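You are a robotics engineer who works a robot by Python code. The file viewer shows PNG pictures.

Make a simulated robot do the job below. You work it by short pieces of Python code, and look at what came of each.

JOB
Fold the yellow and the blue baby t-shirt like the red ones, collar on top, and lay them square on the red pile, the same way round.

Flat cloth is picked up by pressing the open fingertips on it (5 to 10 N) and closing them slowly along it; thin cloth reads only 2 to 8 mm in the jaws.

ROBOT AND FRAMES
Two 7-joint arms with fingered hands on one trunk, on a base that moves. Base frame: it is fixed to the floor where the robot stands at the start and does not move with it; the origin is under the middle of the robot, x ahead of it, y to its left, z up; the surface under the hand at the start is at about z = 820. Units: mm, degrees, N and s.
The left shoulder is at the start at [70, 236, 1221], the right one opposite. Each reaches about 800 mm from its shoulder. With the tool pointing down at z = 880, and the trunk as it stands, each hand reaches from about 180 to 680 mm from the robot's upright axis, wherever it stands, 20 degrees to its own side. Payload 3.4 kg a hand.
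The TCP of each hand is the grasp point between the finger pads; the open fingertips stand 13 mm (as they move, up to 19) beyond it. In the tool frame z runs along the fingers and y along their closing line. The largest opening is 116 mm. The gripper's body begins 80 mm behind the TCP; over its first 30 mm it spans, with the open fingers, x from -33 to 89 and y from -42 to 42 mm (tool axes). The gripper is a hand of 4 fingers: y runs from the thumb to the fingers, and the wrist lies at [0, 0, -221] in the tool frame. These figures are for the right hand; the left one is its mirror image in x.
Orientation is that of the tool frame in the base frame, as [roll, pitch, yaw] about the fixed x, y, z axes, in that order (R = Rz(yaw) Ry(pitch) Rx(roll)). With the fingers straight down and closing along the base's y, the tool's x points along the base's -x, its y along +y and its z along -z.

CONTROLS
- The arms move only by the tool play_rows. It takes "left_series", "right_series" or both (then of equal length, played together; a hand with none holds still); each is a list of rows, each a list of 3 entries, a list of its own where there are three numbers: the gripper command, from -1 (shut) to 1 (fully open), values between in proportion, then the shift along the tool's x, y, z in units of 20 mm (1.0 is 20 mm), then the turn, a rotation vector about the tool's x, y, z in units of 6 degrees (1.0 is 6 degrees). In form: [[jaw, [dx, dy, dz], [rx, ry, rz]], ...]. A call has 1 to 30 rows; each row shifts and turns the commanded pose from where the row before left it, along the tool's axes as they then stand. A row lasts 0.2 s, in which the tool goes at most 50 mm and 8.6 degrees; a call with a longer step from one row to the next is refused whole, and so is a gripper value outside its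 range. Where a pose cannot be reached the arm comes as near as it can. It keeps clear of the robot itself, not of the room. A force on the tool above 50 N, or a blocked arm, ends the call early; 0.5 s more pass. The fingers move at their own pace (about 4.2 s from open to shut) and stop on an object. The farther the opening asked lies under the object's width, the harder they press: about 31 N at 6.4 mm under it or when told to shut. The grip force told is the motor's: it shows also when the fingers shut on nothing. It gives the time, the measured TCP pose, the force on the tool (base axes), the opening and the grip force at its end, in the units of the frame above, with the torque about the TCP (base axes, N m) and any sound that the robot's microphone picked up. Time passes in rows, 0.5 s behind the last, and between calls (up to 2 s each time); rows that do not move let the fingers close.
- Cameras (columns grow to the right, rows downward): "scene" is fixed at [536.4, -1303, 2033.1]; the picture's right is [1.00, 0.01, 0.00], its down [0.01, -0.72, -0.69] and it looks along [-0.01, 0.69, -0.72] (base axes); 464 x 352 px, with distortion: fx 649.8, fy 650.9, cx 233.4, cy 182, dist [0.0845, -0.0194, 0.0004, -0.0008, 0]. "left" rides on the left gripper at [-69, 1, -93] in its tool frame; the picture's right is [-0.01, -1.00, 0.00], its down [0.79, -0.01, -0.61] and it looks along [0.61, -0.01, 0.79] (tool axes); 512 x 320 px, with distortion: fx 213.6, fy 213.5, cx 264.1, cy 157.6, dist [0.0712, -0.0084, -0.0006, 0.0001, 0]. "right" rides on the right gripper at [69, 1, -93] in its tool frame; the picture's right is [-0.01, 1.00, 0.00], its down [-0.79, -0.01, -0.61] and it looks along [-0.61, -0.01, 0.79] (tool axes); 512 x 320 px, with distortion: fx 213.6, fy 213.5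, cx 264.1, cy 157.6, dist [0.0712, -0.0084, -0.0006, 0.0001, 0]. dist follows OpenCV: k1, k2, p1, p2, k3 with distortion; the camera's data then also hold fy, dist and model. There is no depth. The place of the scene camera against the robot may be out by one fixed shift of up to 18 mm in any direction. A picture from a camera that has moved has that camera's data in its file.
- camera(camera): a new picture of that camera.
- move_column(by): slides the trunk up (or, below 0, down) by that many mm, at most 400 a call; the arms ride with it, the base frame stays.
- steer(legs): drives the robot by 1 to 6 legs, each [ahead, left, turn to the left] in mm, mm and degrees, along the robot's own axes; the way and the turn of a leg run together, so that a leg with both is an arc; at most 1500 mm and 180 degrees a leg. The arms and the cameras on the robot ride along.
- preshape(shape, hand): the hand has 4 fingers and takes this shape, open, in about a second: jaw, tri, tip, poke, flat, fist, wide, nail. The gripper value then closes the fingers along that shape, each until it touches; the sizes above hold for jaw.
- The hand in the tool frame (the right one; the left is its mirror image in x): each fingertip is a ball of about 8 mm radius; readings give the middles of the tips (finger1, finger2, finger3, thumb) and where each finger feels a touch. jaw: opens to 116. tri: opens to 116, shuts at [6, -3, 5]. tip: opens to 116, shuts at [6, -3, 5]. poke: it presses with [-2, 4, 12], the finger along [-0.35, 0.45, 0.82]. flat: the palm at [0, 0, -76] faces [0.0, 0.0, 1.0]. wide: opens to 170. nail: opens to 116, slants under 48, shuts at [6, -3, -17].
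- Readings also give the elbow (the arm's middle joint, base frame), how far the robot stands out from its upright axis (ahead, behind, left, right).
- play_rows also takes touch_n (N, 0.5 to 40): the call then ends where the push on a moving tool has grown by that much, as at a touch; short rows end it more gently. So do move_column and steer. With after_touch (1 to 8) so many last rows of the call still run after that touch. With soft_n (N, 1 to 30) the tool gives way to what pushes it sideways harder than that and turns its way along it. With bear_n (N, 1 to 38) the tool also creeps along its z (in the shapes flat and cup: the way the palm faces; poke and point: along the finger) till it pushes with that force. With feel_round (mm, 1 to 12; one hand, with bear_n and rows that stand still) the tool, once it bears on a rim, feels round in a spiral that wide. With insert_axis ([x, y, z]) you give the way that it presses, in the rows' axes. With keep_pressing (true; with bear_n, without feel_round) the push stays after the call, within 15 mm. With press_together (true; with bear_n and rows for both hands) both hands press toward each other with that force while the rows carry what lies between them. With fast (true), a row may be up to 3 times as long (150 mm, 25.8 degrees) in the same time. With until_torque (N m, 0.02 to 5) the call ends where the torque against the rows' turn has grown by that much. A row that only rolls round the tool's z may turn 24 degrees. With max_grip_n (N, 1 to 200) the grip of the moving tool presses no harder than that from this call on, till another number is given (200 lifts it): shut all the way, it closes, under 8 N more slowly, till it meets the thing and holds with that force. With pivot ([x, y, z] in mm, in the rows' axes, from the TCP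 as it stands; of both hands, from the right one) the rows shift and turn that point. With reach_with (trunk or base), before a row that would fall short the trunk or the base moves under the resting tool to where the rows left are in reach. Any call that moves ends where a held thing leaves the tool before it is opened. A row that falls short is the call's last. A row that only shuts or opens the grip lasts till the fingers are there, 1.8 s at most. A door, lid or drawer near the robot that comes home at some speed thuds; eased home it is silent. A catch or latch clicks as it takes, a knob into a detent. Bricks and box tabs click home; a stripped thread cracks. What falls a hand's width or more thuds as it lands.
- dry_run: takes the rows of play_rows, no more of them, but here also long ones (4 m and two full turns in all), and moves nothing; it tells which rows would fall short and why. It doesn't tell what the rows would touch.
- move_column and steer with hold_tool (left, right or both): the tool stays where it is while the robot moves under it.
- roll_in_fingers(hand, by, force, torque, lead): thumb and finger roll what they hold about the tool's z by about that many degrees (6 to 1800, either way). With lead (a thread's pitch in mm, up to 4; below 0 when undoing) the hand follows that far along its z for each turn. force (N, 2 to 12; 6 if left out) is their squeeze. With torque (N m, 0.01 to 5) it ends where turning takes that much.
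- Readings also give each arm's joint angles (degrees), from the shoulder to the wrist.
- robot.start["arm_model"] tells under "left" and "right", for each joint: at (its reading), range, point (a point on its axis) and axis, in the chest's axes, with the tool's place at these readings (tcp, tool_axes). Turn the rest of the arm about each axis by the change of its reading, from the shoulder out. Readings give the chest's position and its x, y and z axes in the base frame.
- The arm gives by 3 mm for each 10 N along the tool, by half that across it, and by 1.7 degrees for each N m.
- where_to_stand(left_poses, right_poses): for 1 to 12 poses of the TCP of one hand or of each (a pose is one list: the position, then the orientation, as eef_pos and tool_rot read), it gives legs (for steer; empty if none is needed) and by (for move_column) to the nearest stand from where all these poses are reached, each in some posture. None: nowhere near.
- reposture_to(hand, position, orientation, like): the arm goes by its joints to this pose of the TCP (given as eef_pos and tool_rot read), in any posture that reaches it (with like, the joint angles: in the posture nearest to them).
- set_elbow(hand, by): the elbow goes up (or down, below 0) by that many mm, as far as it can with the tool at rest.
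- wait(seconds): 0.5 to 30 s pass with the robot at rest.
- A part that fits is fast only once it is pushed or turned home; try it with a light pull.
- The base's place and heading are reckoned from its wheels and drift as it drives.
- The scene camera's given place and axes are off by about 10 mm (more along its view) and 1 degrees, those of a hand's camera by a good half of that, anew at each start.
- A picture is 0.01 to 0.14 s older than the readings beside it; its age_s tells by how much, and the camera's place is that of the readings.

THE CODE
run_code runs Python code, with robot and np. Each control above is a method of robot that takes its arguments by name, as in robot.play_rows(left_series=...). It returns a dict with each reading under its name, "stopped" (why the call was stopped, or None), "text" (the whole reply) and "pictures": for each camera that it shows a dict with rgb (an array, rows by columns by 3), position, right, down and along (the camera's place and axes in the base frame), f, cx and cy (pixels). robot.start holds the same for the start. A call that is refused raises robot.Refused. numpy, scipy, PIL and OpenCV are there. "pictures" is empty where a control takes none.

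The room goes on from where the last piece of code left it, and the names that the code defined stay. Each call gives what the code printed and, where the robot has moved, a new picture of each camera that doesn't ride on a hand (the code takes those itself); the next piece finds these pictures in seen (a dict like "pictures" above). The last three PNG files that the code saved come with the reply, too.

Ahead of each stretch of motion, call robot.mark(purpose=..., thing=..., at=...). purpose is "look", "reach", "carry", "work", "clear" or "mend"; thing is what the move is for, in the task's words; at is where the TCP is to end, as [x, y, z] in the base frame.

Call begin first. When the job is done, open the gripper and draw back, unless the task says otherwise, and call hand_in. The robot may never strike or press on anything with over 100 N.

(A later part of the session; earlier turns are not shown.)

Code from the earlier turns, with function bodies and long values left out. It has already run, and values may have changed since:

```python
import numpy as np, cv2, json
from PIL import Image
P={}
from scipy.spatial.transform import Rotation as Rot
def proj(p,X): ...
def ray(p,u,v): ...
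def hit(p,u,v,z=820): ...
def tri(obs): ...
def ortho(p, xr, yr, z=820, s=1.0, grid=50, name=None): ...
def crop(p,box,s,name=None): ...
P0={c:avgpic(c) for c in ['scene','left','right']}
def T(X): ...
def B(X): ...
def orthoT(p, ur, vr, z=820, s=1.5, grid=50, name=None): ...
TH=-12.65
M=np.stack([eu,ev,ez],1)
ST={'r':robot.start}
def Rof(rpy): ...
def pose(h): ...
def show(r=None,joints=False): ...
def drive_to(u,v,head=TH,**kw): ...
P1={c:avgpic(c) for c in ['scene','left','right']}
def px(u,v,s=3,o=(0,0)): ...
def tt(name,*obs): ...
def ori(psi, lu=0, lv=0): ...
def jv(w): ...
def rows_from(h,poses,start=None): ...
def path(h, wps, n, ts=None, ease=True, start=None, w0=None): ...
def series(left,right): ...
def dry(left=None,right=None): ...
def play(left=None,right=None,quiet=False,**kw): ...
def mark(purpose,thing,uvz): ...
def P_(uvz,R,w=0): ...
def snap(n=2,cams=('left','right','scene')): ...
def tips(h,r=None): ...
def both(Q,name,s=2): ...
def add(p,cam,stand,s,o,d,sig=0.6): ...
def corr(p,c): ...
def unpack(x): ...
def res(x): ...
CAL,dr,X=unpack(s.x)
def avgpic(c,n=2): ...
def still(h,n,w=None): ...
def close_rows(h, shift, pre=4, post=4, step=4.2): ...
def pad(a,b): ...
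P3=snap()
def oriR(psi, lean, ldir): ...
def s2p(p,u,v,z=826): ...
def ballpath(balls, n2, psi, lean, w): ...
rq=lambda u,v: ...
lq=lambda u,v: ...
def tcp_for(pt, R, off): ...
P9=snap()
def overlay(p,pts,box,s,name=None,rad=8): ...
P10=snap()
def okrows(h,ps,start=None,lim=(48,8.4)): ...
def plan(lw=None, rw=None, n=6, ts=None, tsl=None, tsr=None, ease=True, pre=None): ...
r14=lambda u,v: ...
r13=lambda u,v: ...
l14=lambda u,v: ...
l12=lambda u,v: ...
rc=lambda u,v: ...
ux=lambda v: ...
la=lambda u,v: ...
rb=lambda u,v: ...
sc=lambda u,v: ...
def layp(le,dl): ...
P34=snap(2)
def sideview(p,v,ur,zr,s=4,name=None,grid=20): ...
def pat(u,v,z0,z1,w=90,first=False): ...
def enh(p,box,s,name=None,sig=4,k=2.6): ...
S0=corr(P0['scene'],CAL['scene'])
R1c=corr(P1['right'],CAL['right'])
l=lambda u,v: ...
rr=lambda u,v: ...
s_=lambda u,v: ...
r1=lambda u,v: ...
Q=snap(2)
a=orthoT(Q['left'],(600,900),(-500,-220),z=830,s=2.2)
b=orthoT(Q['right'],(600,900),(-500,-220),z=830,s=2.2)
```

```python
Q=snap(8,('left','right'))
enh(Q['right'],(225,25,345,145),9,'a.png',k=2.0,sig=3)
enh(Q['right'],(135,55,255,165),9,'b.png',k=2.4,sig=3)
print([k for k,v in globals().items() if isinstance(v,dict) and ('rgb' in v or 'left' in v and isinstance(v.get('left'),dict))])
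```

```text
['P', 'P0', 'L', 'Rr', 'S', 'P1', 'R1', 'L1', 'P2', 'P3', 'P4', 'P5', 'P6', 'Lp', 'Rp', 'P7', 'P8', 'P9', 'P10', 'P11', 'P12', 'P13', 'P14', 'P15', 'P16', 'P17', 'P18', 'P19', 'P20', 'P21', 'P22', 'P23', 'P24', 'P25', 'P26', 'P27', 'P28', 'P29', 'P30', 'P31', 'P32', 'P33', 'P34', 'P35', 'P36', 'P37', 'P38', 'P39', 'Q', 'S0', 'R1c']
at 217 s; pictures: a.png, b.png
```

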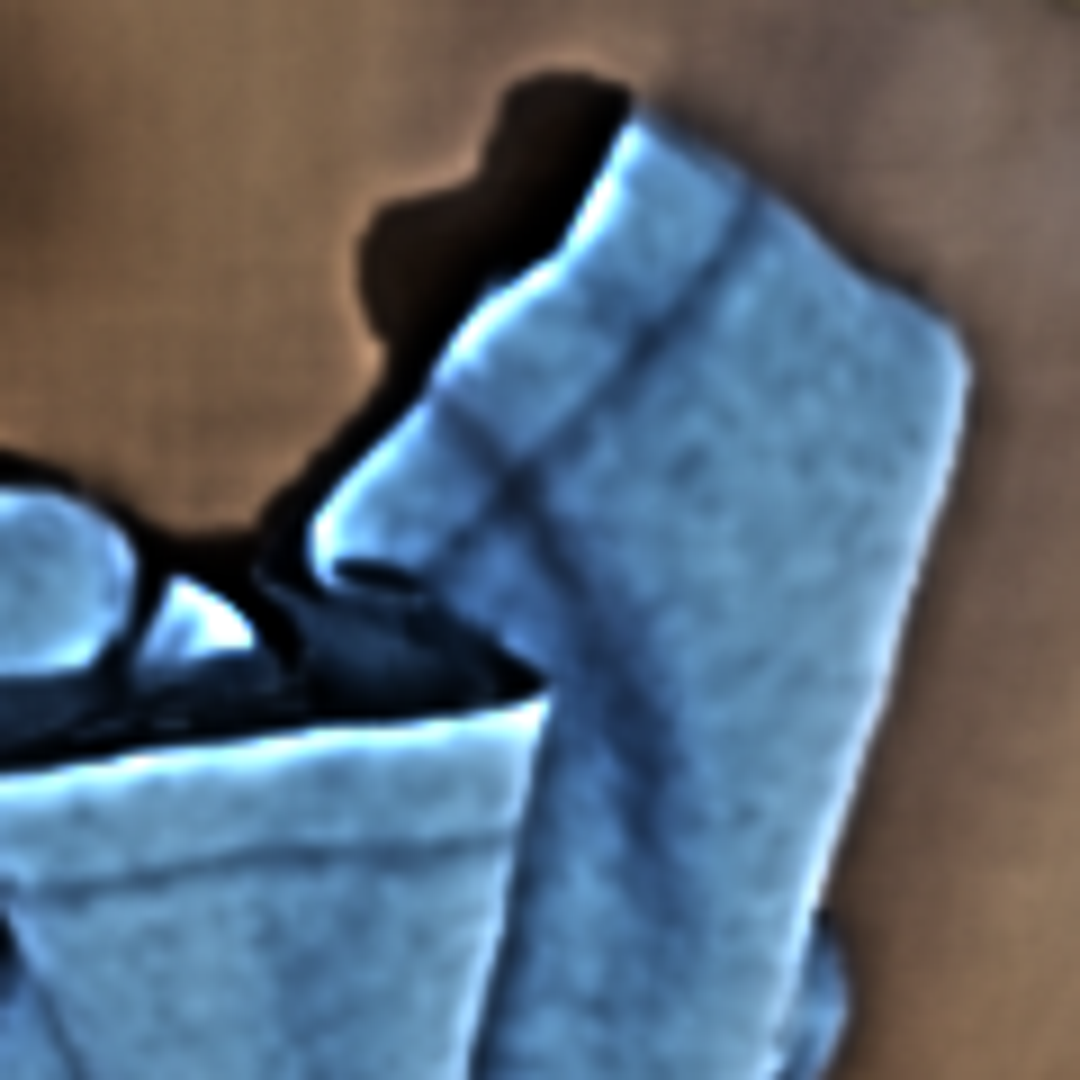

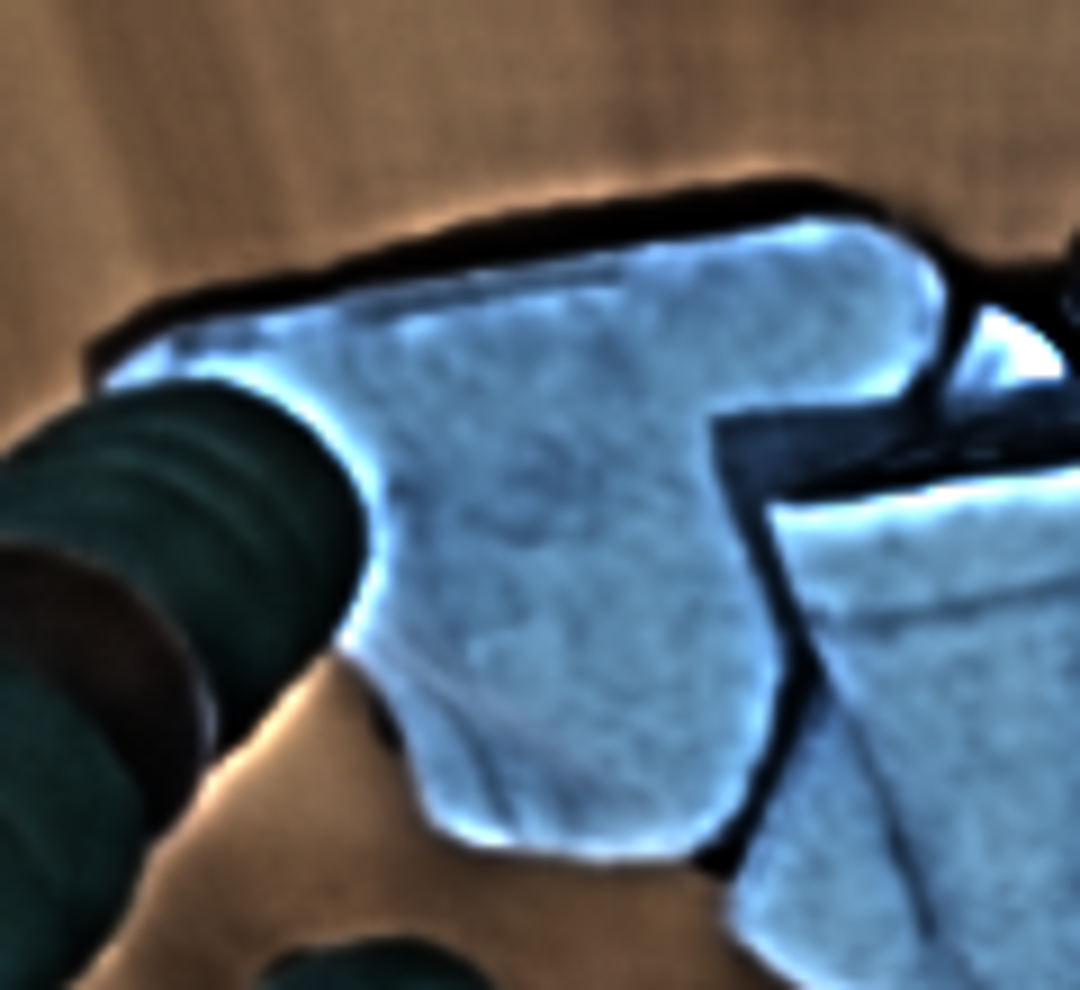

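```python
ims=[]
C=B([720,-390,840])
for k in ['P','P0']+['P%d'%i for i in range(1,40)]:
    D=globals()[k]
    for c in ('left','right'):
        if c in D and isinstance(D[c],dict):
            p=D[c]; d=C-p['position']; dist=np.linalg.norm(d)
            if d@p['along']>0:
                uv=proj(p,C[None])[0]
                if 0<uv[0]<512 and 0<uv[1]<320 and dist<420: print(k,c,round(dist),np.round(uv),np.round(T(p['position'])))
```

```text
P9 left 338 [228. 213.] [713. -56. 891.]
P9 right 340 [ 68. 262.] [ 518. -147.  964.]
P10 left 335 [227. 216.] [714. -59. 887.]
P10 right 333 [ 51. 290.] [ 517. -145.  936.]
P11 left 334 [227. 216.] [713. -59. 887.]
P11 right 372 [ 84. 245.] [ 429. -188.  952.]
P33 left 356 [350. 130.] [ 602. -174. 1096.]
P34 left 298 [308. 132.] [ 665. -194. 1058.]
P35 left 298 [308. 132.] [ 665. -194. 1058.]
P36 left 298 [308. 132.] [ 665. -194. 1058.]
P37 left 298 [308. 132.] [ 665. -194. 1058.]
P38 left 298 [308. 132.] [ 665. -194. 1058.]
P39 left 298 [308. 132.] [ 665. -194. 1058.]
P39 right 247 [260. 109.] [ 720. -536. 1039.]
at 217 s; pictures: none, as the robot has not moved
```

```python
def around(p,X,r,s,**kw):
    u,v=proj(p,B(X)[None])[0]; return np.array(enh(p,(int(u-r),int(v-r),int(u+r),int(v+r)),s,**kw))
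a=around(P34['left'],[730,-370,840],70,6,k=2.0,sig=3); b=around(Q['left'],[730,-370,840],105,4,k=2.0,sig=3)
Image.fromarray(np.hstack([a,b])).save('a.png')
both(P3,'b.png') if 'left' in P3 and 'right' in P3 else None
print([ (k,list(globals()[k].keys())) for k in ['P','P0','P1','P2','P3','P4','P5']])
crop(S0 if 'rgb' in S0 else S0['scene'],(220,220,380,352),7,'c.png')
```

```text
[('P', ['scene', 'left', 'right']), ('P0', ['scene', 'left', 'right']), ('P1', ['scene', 'left', 'right']), ('P2', ['left', 'right', 'scene']), ('P3', ['left', 'right', 'scene']), ('P4', ['left', 'right', 'scene']), ('P5', ['left', 'right', 'scene'])]
at 217 s; pictures: a.png, b.png, c.png
```

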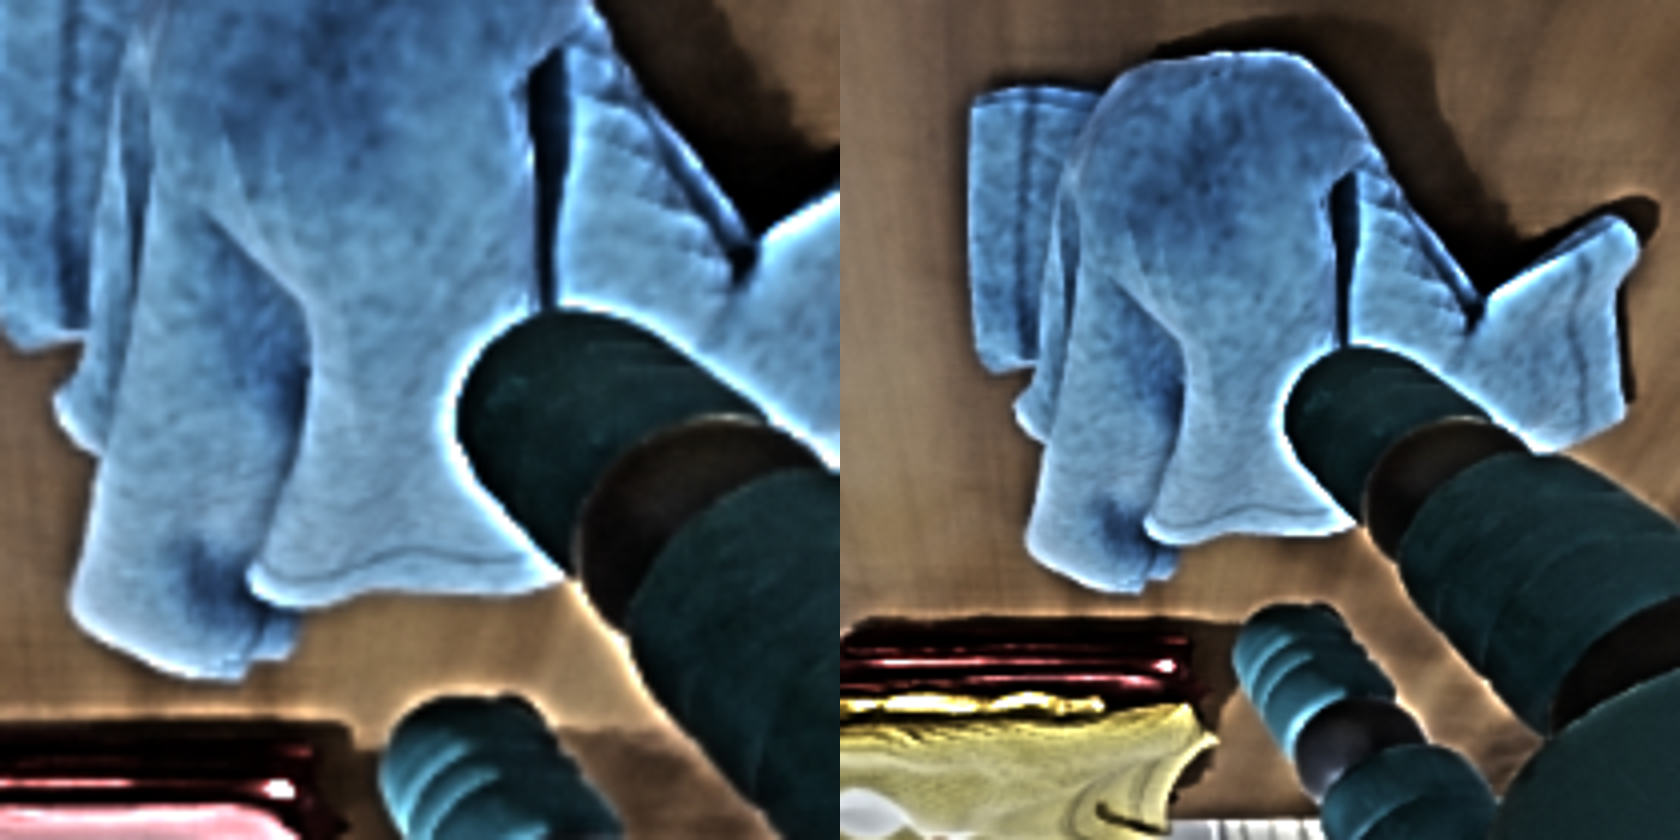

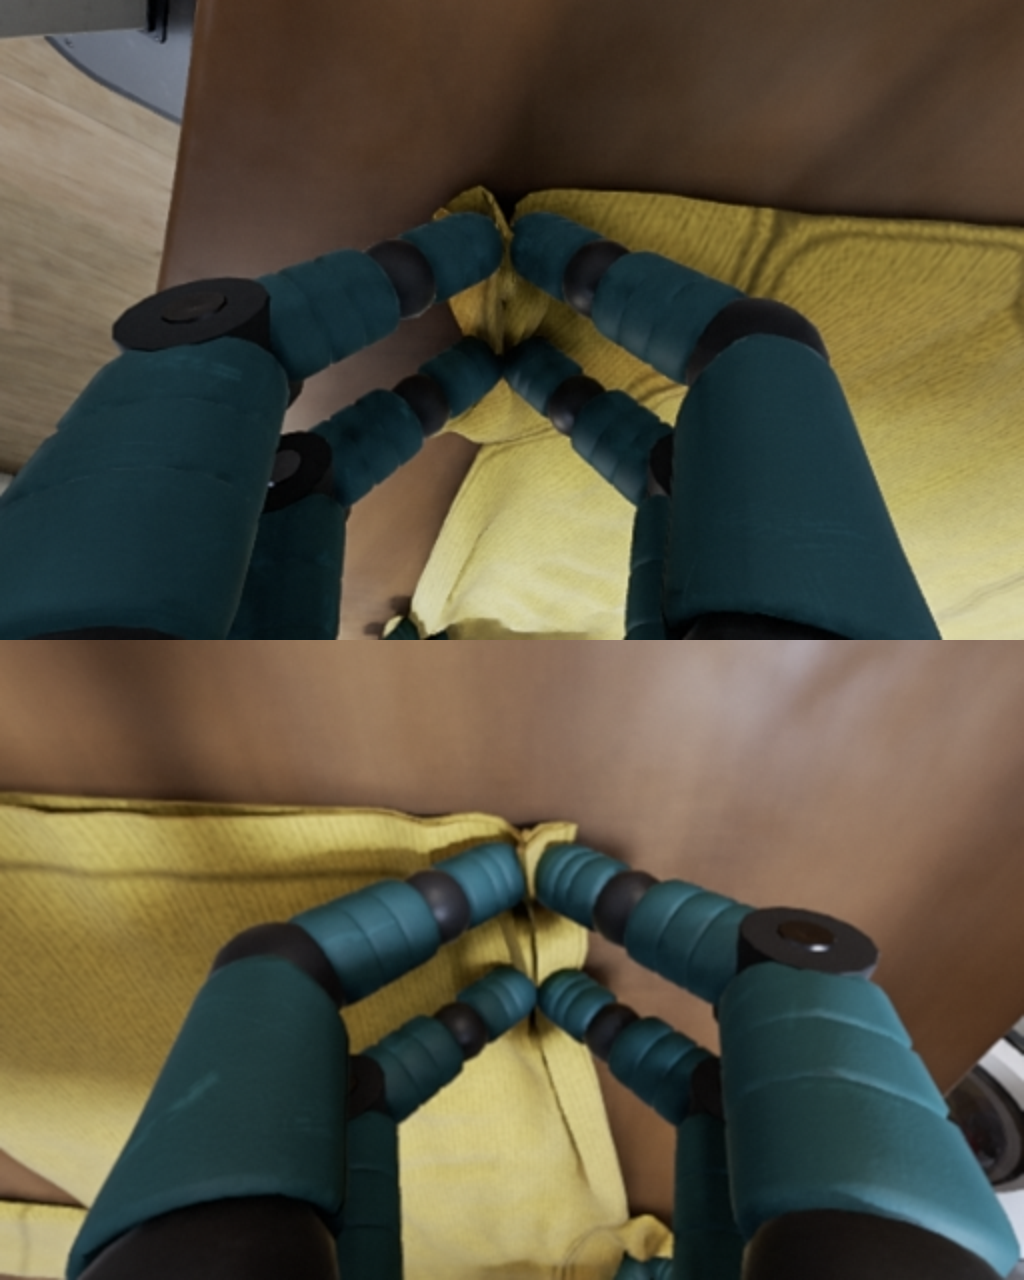

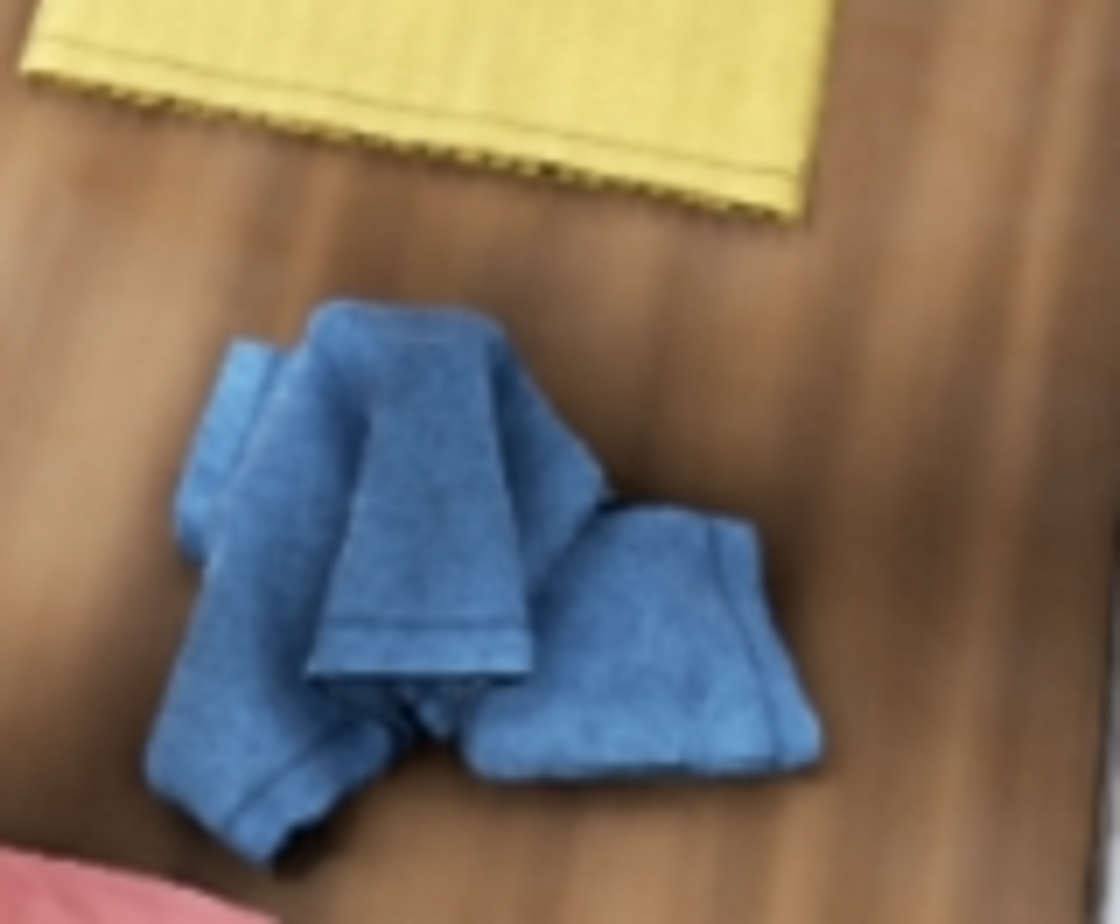

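```python
a=around(P9['left'],[720,-300,840],70,6,k=0.8,sig=3); b=around(P10['left'],[720,-300,840],70,6,k=0.8,sig=3)
Image.fromarray(np.hstack([a,b])).save('a.png')
both(P,'b.png')
both(P1,'c.png')
print(robot.start['text'])
```

```text
time_s: 0.0
left_eef_pos: [439.6, -14.8, 1066.6]
left_tool_rot: [179.8, 0.0, 179.9]
left_force: [0.0, 0.0, 0.0]
left_ft_torque: [0.0, 0.0, 0.0]
left_width: 115.9
left_grasp_force: 0.0
left_shape: jaw
left_fingertips: [[-19.3, 66.7, 4.9], [19.1, 65.9, 4.7], [19.2, -65.6, 5.0], [-19.1, -66.3, 4.8]]
left_joint angles: [92.3, 13.3, -80.7, 90.1, -87.8, 99.8, -12.9]
left_elbow: [342.0, 272.0, 1237.0]
right_eef_pos: [397.0, -410.8, 1136.3]
right_tool_rot: [179.9, 0.0, -180.0]
right_force: [0.0, 0.0, 0.0]
right_ft_torque: [0.0, 0.0, 0.0]
right_width: 115.9
right_grasp_force: 0.0
right_shape: jaw
right_fingertips: [[19.3, 65.9, 5.0], [-18.5, 65.7, 5.8], [-18.3, -66.0, 5.6], [19.2, -65.5, 5.1]]
right_joint angles: [153.3, 80.5, -133.8, 106.5, -76.0, 105.5, 114.2]
right_elbow: [117.0, -502.0, 1271.0]
trunk travel left (down, up): [-728.0, 212.0]
robot x, y, heading: [0.8, -1.5, -0.2]
stands out: [540.0, 260.0, 330.0, 570.0]
chest position: [3.1, -1.8, 1220.9]
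chest axes: [[1.0, 0.0, -0.0025], [0.0, 1.0, 0.0015], [0.0025, -0.0015, 1.0]]
at 217 s; pictures: a.png, b.png, c.png
```

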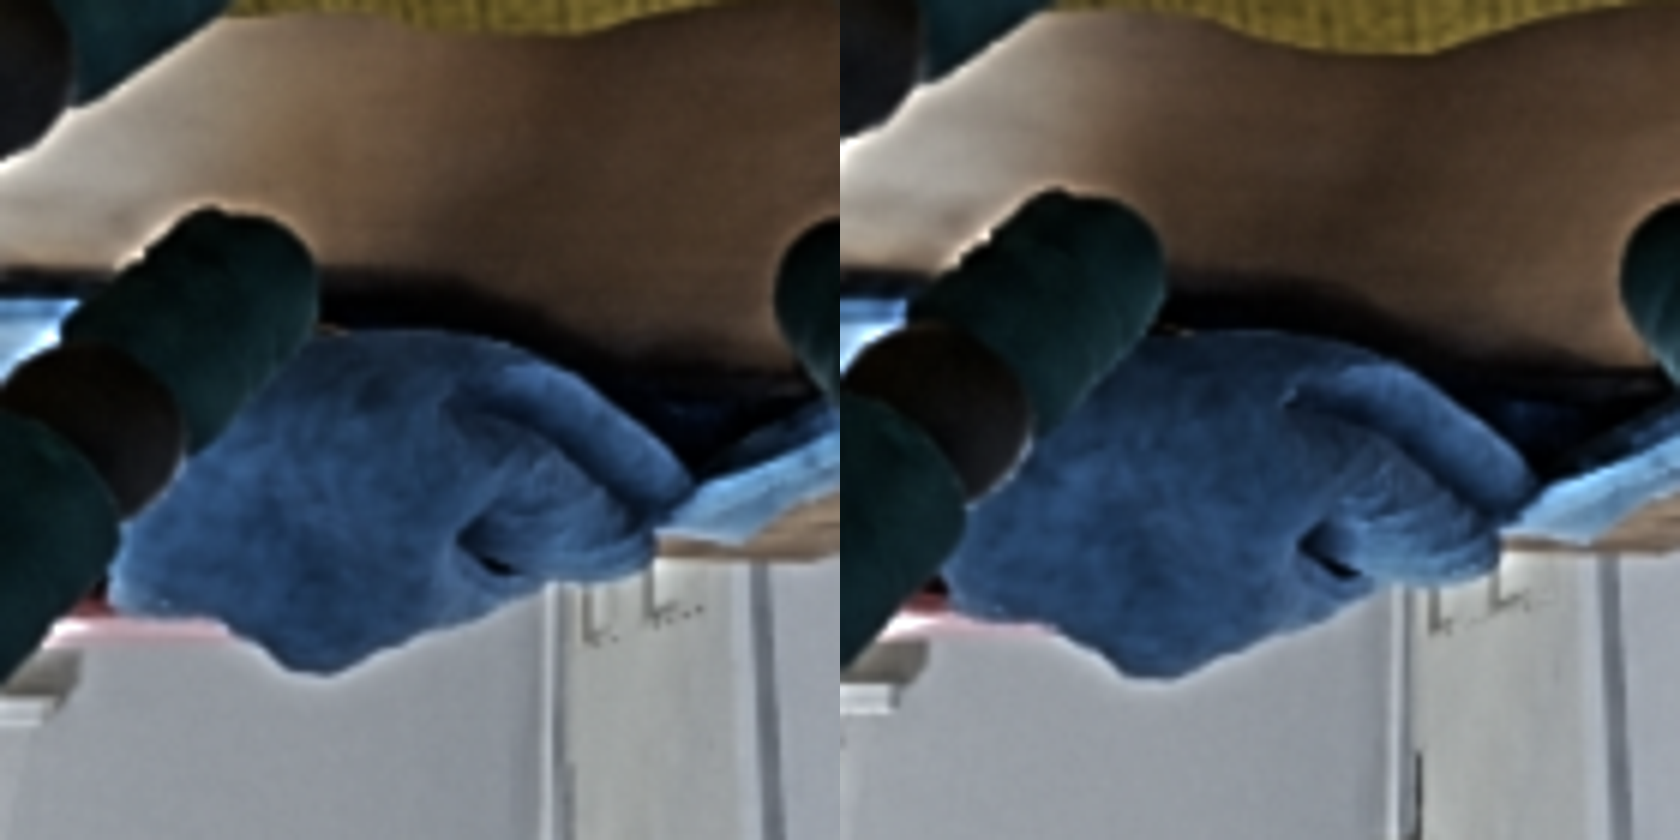

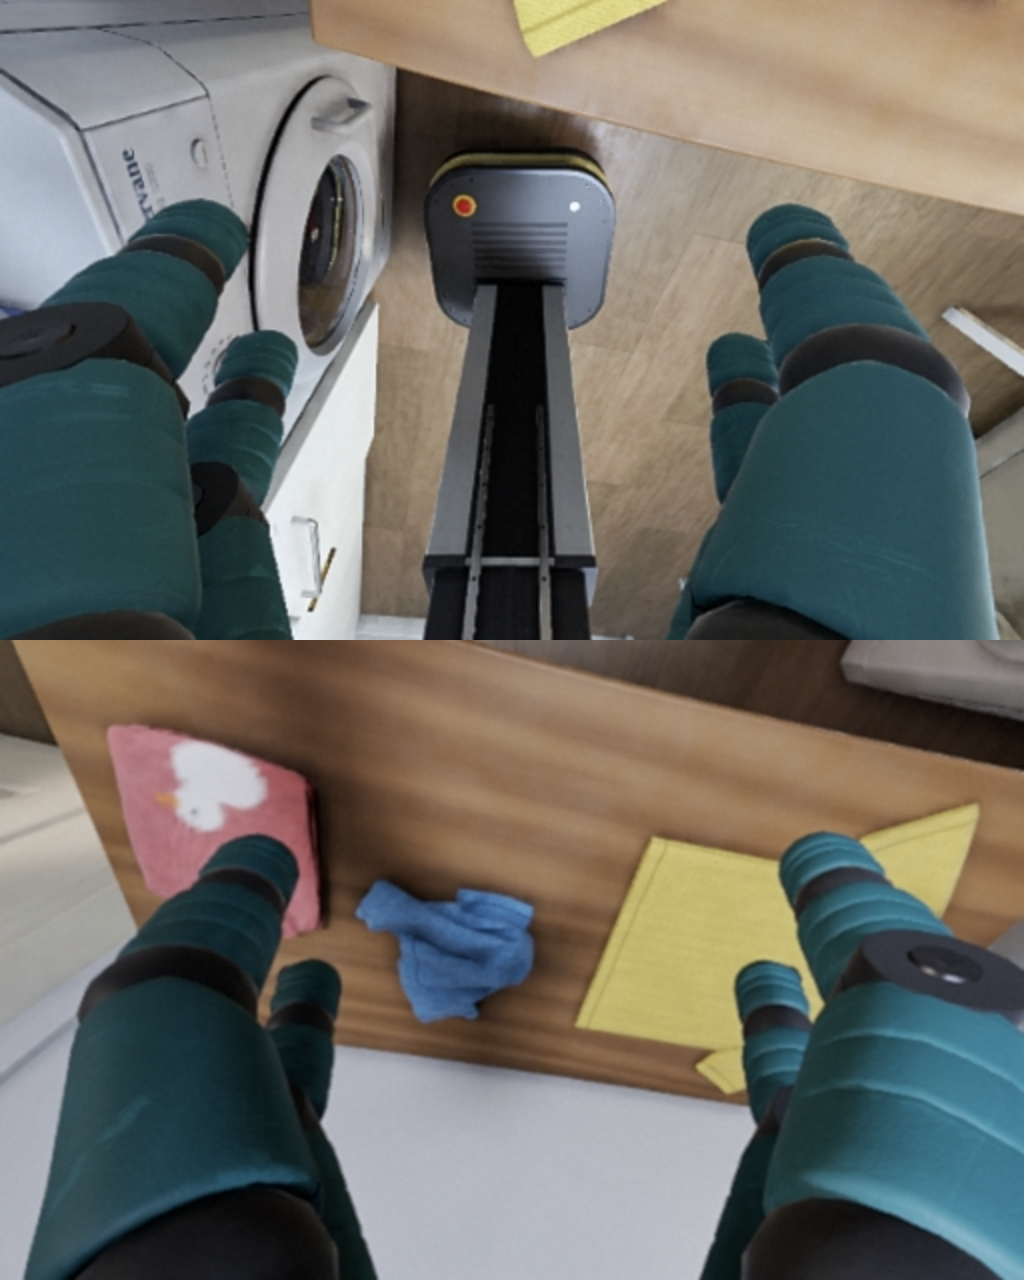

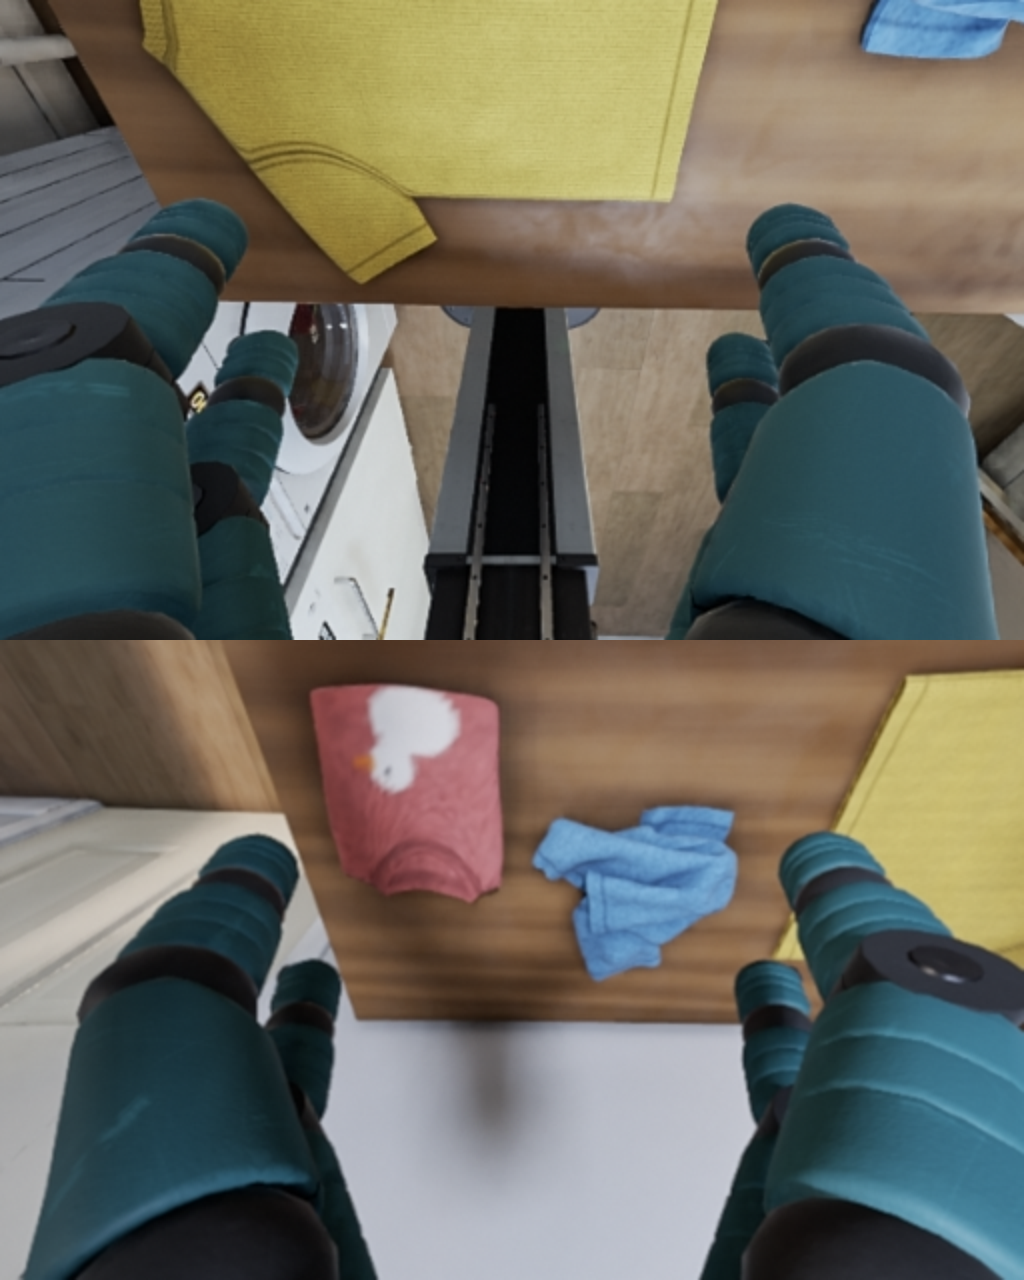

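```python
p=P['left']
out=[(426,200),(432,178),(445,160),(465,151),(520,149),(565,151),(590,160),(607,180),(616,215),(610,270),(603,305),(585,323),(450,318),(435,290),(428,240)]
for z in (100,200,260):
    print(z,[tuple(np.round(hit(p,*px(a,b,2),z)[:2]).astype(int)) for a,b in out])
Rg=ori(293.5)
for tgt in ([830,-368,835],):
    r=robot.where_to_stand(right_poses=[list(map(float,B(tgt)))+list(map(float,Rot.from_matrix(Rg).as_euler('xyz',degrees=True)))])
    print(r['text'])
am=robot.start['arm_model']['right']; print(am)
```

```text
100 [(np.int64(71), np.int64(250)), (np.int64(128), np.int64(226)), (np.int64(172), np.int64(189)), (np.int64(194), np.int64(139)), (np.int64(200), np.int64(7)), (np.int64(196), np.int64(-100)), (np.int64(175), np.int64(-162)), (np.int64(127), np.int64(-209)), (np.int64(35), np.int64(-244)), (np.int64(-133), np.int64(-249)), (np.int64(-257), np.int64(-243)), (np.int64(-328), np.int64(-194)), (np.int64(-311), np.int64(230)), (np.int64(-206), np.int64(263)), (np.int64(-42), np.int64(261))]
200 [(np.int64(113), np.int64(225)), (np.int64(164), np.int64(204)), (np.int64(204), np.int64(170)), (np.int64(224), np.int64(124)), (np.int64(229), np.int64(5)), (np.int64(225), np.int64(-92)), (np.int64(207), np.int64(-148)), (np.int64(163), np.int64(-190)), (np.int64(80), np.int64(-222)), (np.int64(-72), np.int64(-227)), (np.int64(-185), np.int64(-222)), (np.int64(-249), np.int64(-177)), (np.int64(-234), np.int64(207)), (np.int64(-139), np.int64(237)), (np.int64(10), np.int64(235))]
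260 [(np.int64(138), np.int64(210)), (np.int64(186), np.int64(190)), (np.int64(223), np.int64(158)), (np.int64(241), np.int64(116)), (np.int64(247), np.int64(4)), (np.int64(243), np.int64(-87)), (np.int64(226), np.int64(-140)), (np.int64(185), np.int64(-180)), (np.int64(106), np.int64(-209)), (np.int64(-36), np.int64(-214)), (np.int64(-141), np.int64(-209)), (np.int64(-201), np.int64(-167)), (np.int64(-187), np.int64(193)), (np.int64(-98), np.int64(221)), (np.int64(41), np.int64(219))]
legs: [[0.0, 0.0, 60.0]]
by: 0.0
{'at': [153.34, 80.46, -133.83, 106.46, -76.02, 105.52, 114.18], 'range': [[-66.0, 170.0], [-23.0, 147.0], [-147.0, 147.0], [2.0, 144.0], [-164.0, 164.0], [-115.0, 115.0], [-172.0, 172.0]], 'point': [[66.9, -167.3, 0.5], [66.9, -234.2, 0.6], [73.0, -315.1, 12.9], [114.0, -500.5, 51.0], [208.9, -488.3, 84.1], [390.1, -406.9, 140.1], [390.4, -407.0, 85.1]], 'axis': [[0.0, -1.0, 0.0015], [0.8948, -0.0007, -0.4465], [0.074, -0.9859, 0.1498], [-0.3407, 0.1162, 0.933], [0.8779, 0.3945, 0.2714], [-0.4089, 0.9126, -0.0041], [0.0052, -0.0021, -1.0]], 'slides': [False, False, False, False, False, False, False], 'tcp': [391.3, -407.3, -81.3], 'tool_axes': [[-1.0, 0.0008, -0.0052], [0.0008, 1.0, -0.0021], [0.0052, -0.0021, -1.0]]}
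at 217 s; pictures: scene
```

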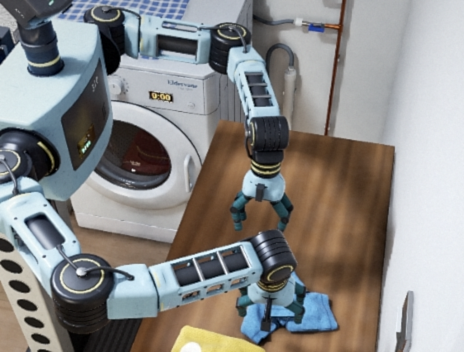

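```python
from scipy.optimize import least_squares
AM=robot.start['arm_model']
def fk(h,q):
    a=AM[h]; Rm=np.eye(3); t=np.zeros(3); pts=[]
    for i in range(7):
        ax=np.array(a['axis'][i]); ax/=np.linalg.norm(ax); pt=np.array(a['point'][i])
        pts.append(Rm@pt+t)
        Ri=Rot.from_rotvec(ax*np.radians(q[i]-a['at'][i])).as_matrix()
        t=t+Rm@(pt-Ri@pt); Rm=Rm@Ri
    return Rm@np.array(a['tcp'])+t, Rm@np.array(a['tool_axes']).T, np.array(pts)
def chest(stand):
    u,v,th,z=stand; Rc=M@Rot.from_euler('z',th,degrees=True).as_matrix(); return B([u,v,z])+Rc@np.array([3,0,0]),Rc
def ik(h,uvz,R,stand,q0=None,margin=4):
    c,Rc=chest(stand); pt=Rc.T@(B(uvz)-c); Rt=Rc.T@R; rg=np.array(AM[h]['range']); q0=np.array(ST['r'][h+'_joint angles'] if q0 is None else q0,float)
    lo,hi=rg[:,0]+margin,rg[:,1]-margin; lo[3]=12; q0=np.clip(q0,lo+.1,hi-.1)
    def res(q):
        p,Rr,_=fk(h,q); return np.r_[p-pt,200*Rot.from_matrix(Rt.T@Rr).as_rotvec(),0.01*(q-q0)]
    s=least_squares(res,q0,bounds=(lo,hi)); e=np.linalg.norm(s.fun[:6]); pts=fk(h,s.x)[2]
    return s.x,e,T(c+pts@Rc.T)
for h in ('left','right'):
    q=ST['r'][h+'_joint angles']; p,Rr,pts=fk(h,q); c=np.array(ST['r']['chest position']); Rc=np.array(ST['r']['chest axes']).T
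    print(h,T(c+Rc@p),T(ST['r'][h+'_eef_pos']),T(c+pts@Rc.T))
for th in (10,15,20,25):
    q,e,pts=ik('right',[832,-368,832],ori(293.5),(165,-160,th,1221)); print(th,np.round(q),round(e,1))
```

```text
left [ 653.5 -273.6  986.4] [ 656.  -275.1  984.9] [[ 242.1  -71.6 1222.2]
 [ 242.    -4.7 1222.2]
 [ 320.3   17.8 1212.2]
 [ 511.    42.8 1190.7]
 [ 574.6  -36.1 1192.1]
 [ 653.6 -226.4 1202.7]
 [ 653.5 -238.1 1149. ]]
right [ 711.5 -452.8  963.6] [ 714.5 -454.6  962.4] [[ 242.7 -409.9 1222.4]
 [ 242.8 -476.8 1222.5]
 [ 299.7 -536.  1220.2]
 [ 452.9 -654.2 1212. ]
 [ 547.5 -619.7 1201.6]
 [ 712.6 -497.7 1180.4]
 [ 712.3 -486.5 1126.6]]
10 [ 74.  15. -96.  12. -83.  72. -17.] 1.7
15 [ 75.  34. -98.  38. -85.  70.  -5.] 0.0
20 [ 75.  46. -99.  50. -85.  68.  -0.] 0.0
25 [  75.   57. -100.   58.  -85.   67.    3.] 0.0
at 217 s; pictures: none, as the robot has not moved
```

```python
mark('reach','blue baby t-shirt',(832,-368,885))
r=drive_to(165,-80,TH+20,hold_tool='right'); show()
RG=ori(293.5)
_,rw=plan(None,[((828,-370,890),RG,34)],n=7)
play(None,rw)
Q=snap(3); both(Q,'a.png')
```

```text
leg [20.843638146452065, 159.20497358996775, 19.85] now [164.3 -81.6   0. ] 7.8
t 221.1 stopped None
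left uvz [630.   54.6 984.8] rpy [-179.7  -12.1  -72.2] F [0.3 0.4 1.2] w 71.0 g 0.0 elbow [ 384.1  302.5 1191. ] 
right uvz [ 715.7 -451.2  962.5] rpy [-179.2   11.7  -84.8] F [0.7 1.  0.1] w 89.8 g 0.0 elbow [ 412.9 -533.5 1221. ] 
t 223.0 stopped None
left uvz [629.7  54.3 985. ] rpy [-179.7  -12.1  -72.2] F [0.6 0.  1. ] w 71.0 g 0.1 elbow [ 384.1  302.5 1191. ] 
right uvz [ 828.1 -370.2  889.9] rpy [-179.8    0.1  -66.4] F [ 0.2 -0.3 -0.1] w 29.2 g 0.0 elbow [ 533.9 -433.6 1186. ] 
right joints allow a turn about the tool's z of: [170.0, -160.0]
at 223 s; pictures: scene, a.png
```

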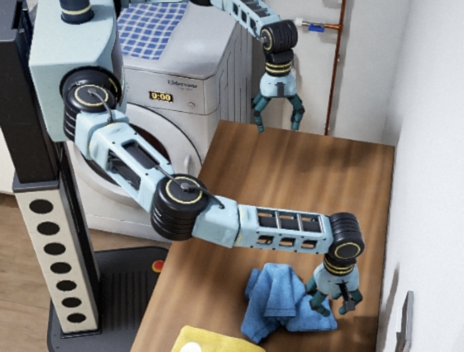

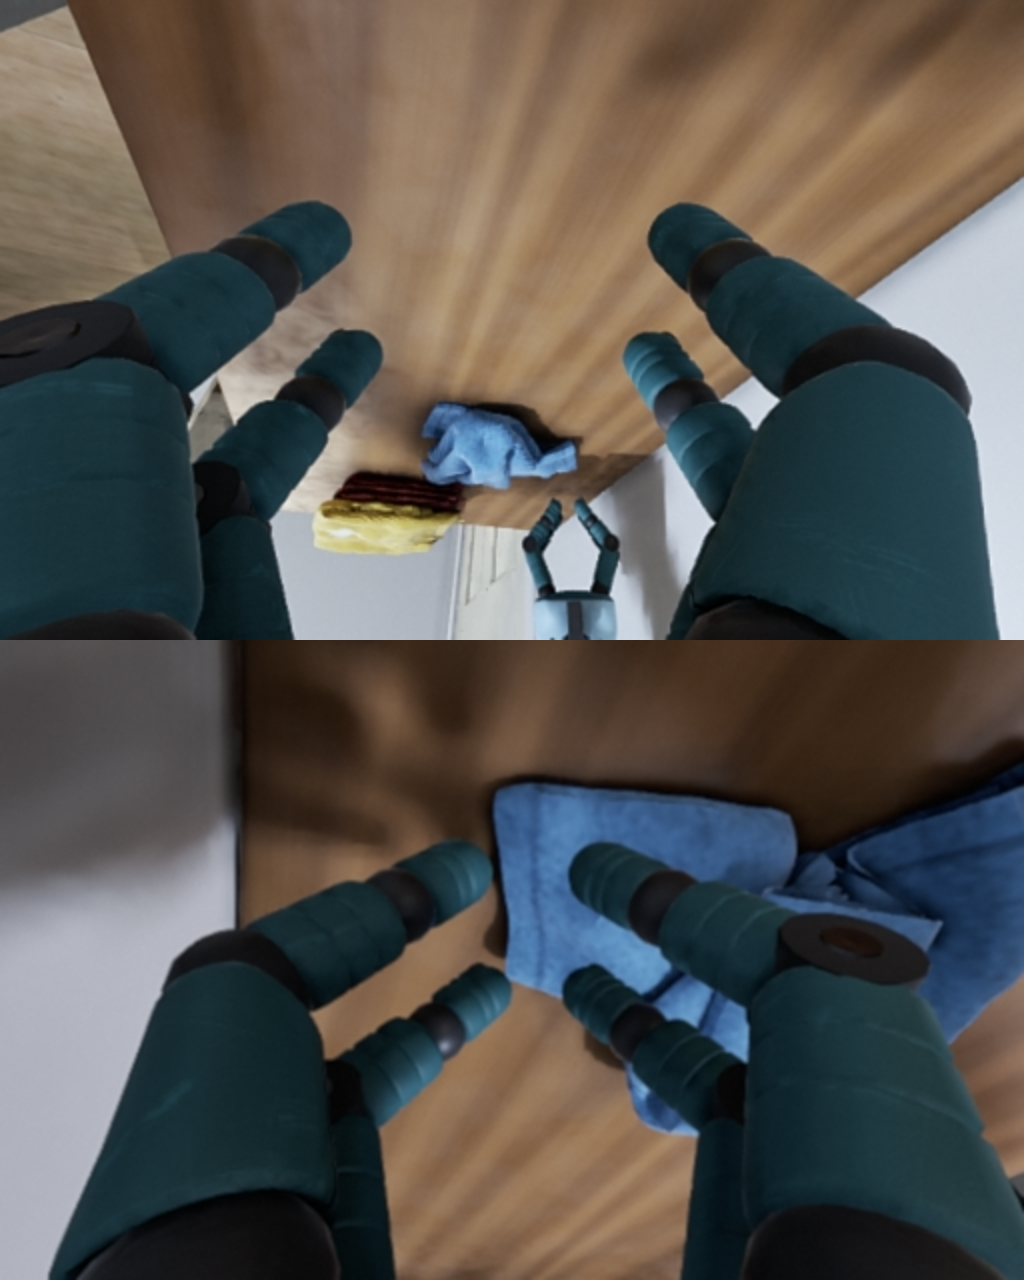

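```python
P40=Q
enh(Q['right'],(230,50,512,250),4,'a.png',k=1.8,sig=3)
im=orthoT(Q['right'],(720,900),(-460,-280),z=830,s=5,grid=20)
tp=T(tips('right')); print(tp)
for t in tp: cv2.circle(im,(int((-280-t[1])*5),int((900-t[0])*5)),40,(255,0,0),1)
Image.fromarray(im).save('b.png')
```

```text
[[ 820.5 -393.9  887.4]
 [ 804.7 -359.2  888.3]
 [ 836.4 -346.   886.4]
 [ 854.  -379.2  887.5]]
at 223 s; pictures: a.png, b.png
```

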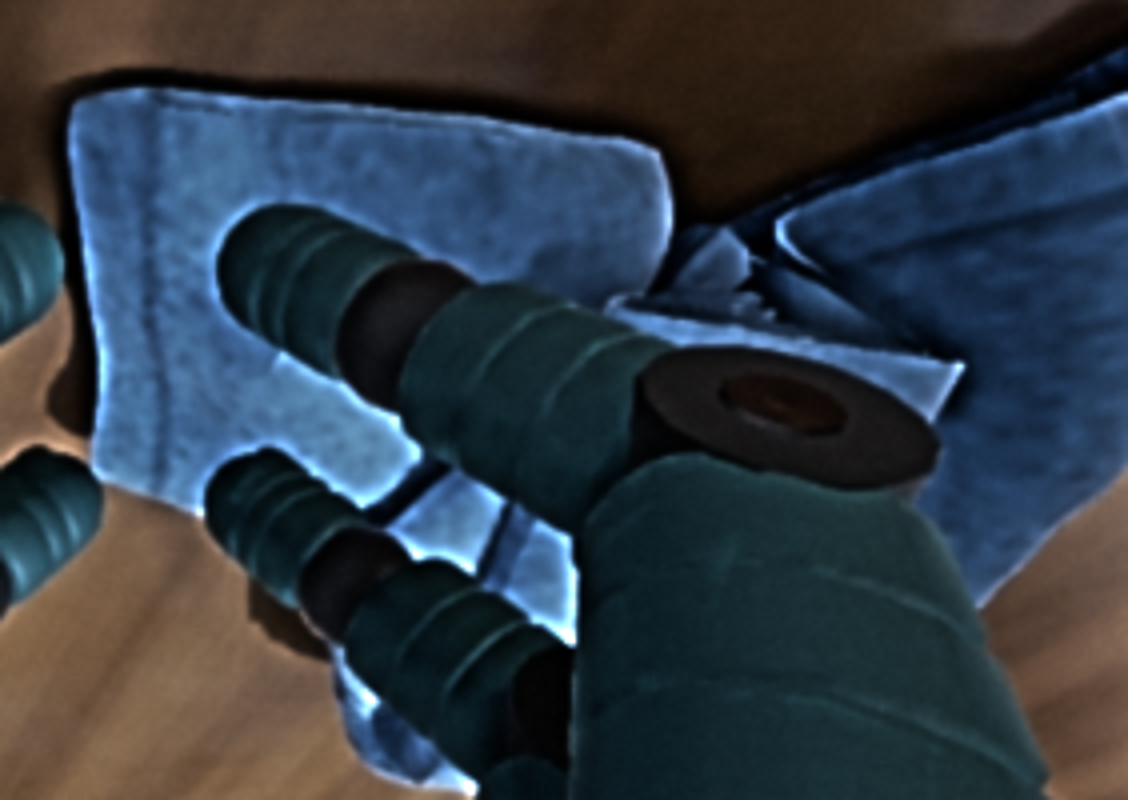

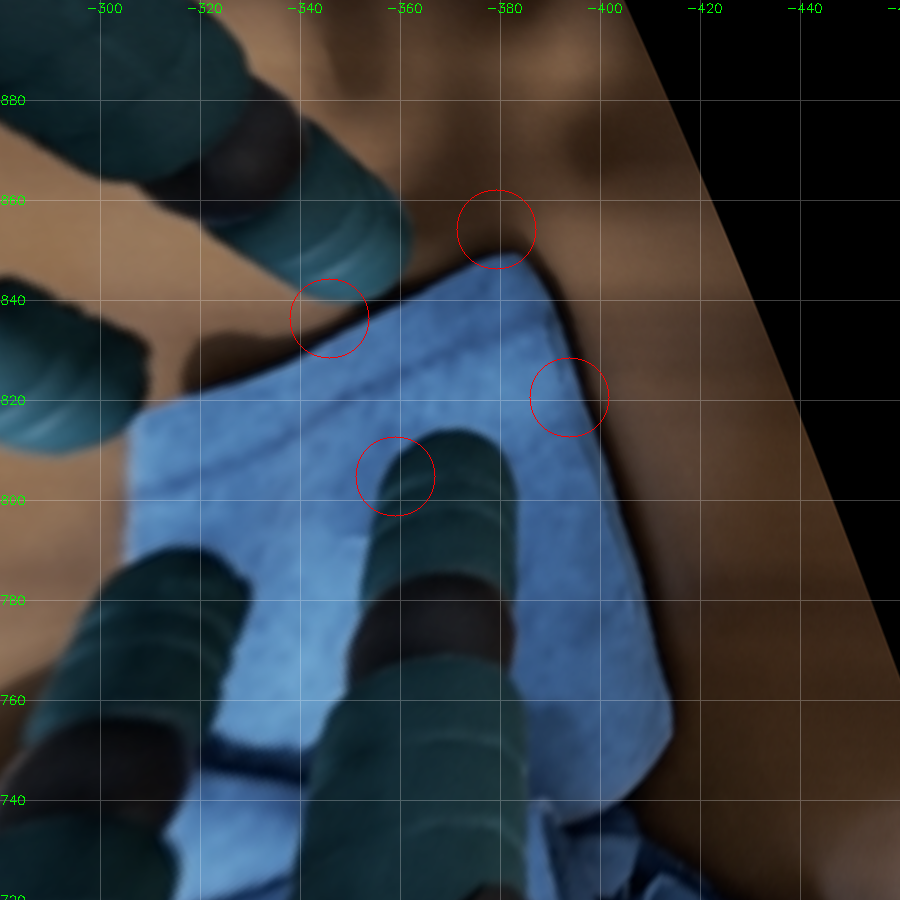

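```python
mark('reach','blue baby t-shirt',(826,-361.5,833))
RG=ori(295)
_,rw=plan(None,[((826,-362,868),RG,36),((826,-361.5,839),RG,36)],n=5)
play(None,rw+[rw[-1]])
print(T(tips('right')))
Q=snap(2,('right',)); crop(Q['right'],(0,0,512,320),2,'a.png')
```

```text
t 224.5 stopped None
left uvz [629.6  54.6 985.1] rpy [-179.6  -12.2  -72.2] F [0.7 0.4 1. ] w 71.0 g 0.1 elbow [ 384.1  302.5 1191. ] 
right uvz [ 825.5 -361.9  840.1] rpy [179.6   0.  -65. ] F [ 0.3 -0.   3.3] w 35.5 g 0.1 elbow [ 541.1 -415.6 1165. ] 
right joints allow a turn about the tool's z of: [180.0, -160.0]
[[ 809.7 -390.6  835.3]
 [ 794.3 -355.7  835.3]
 [ 841.6 -333.5  835.8]
 [ 857.1 -368.1  835.7]]
at 225 s; pictures: scene, a.png
```

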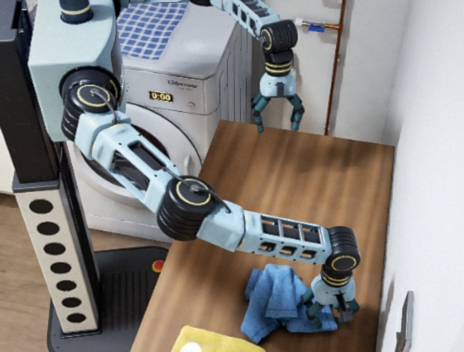

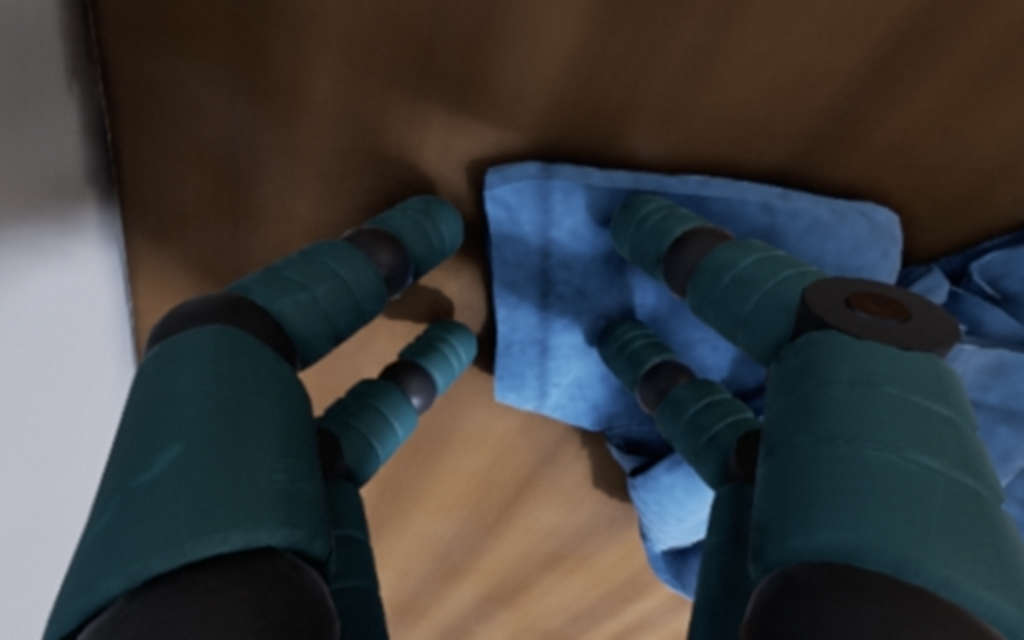

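```python
mark('reach','blue baby t-shirt',(813,-367,833))
inw=np.array([-0.906,-0.423])
play(None,close_rows('right',inw*0.7,pre=5),bear_n=7)
print(T(tips('right')))
Q=snap(2,('right',)); crop(Q['right'],(0,0,512,320),2,'a.png')
```

```text
t 228.4 stopped None
left uvz [629.6  54.8 985. ] rpy [-179.7  -12.2  -72.2] F [0.9 0.3 1.4] w 71.0 g 0.0 elbow [ 384.1  302.5 1191. ] 
right uvz [ 815.9 -365.9  835.4] rpy [179.8   0.2 -65.2] F [2.5 1.1 6.3] w 16.1 g 30.7 elbow [ 535.3 -426.1 1165. ] 
right joints allow a turn about the tool's z of: [180.0, -160.0]
[[ 820.  -384.9  836.2]
 [ 800.4 -352.5  834.6]
 [ 815.6 -345.8  835.1]
 [ 832.5 -378.5  834. ]]
at 230 s; pictures: scene, a.png
```

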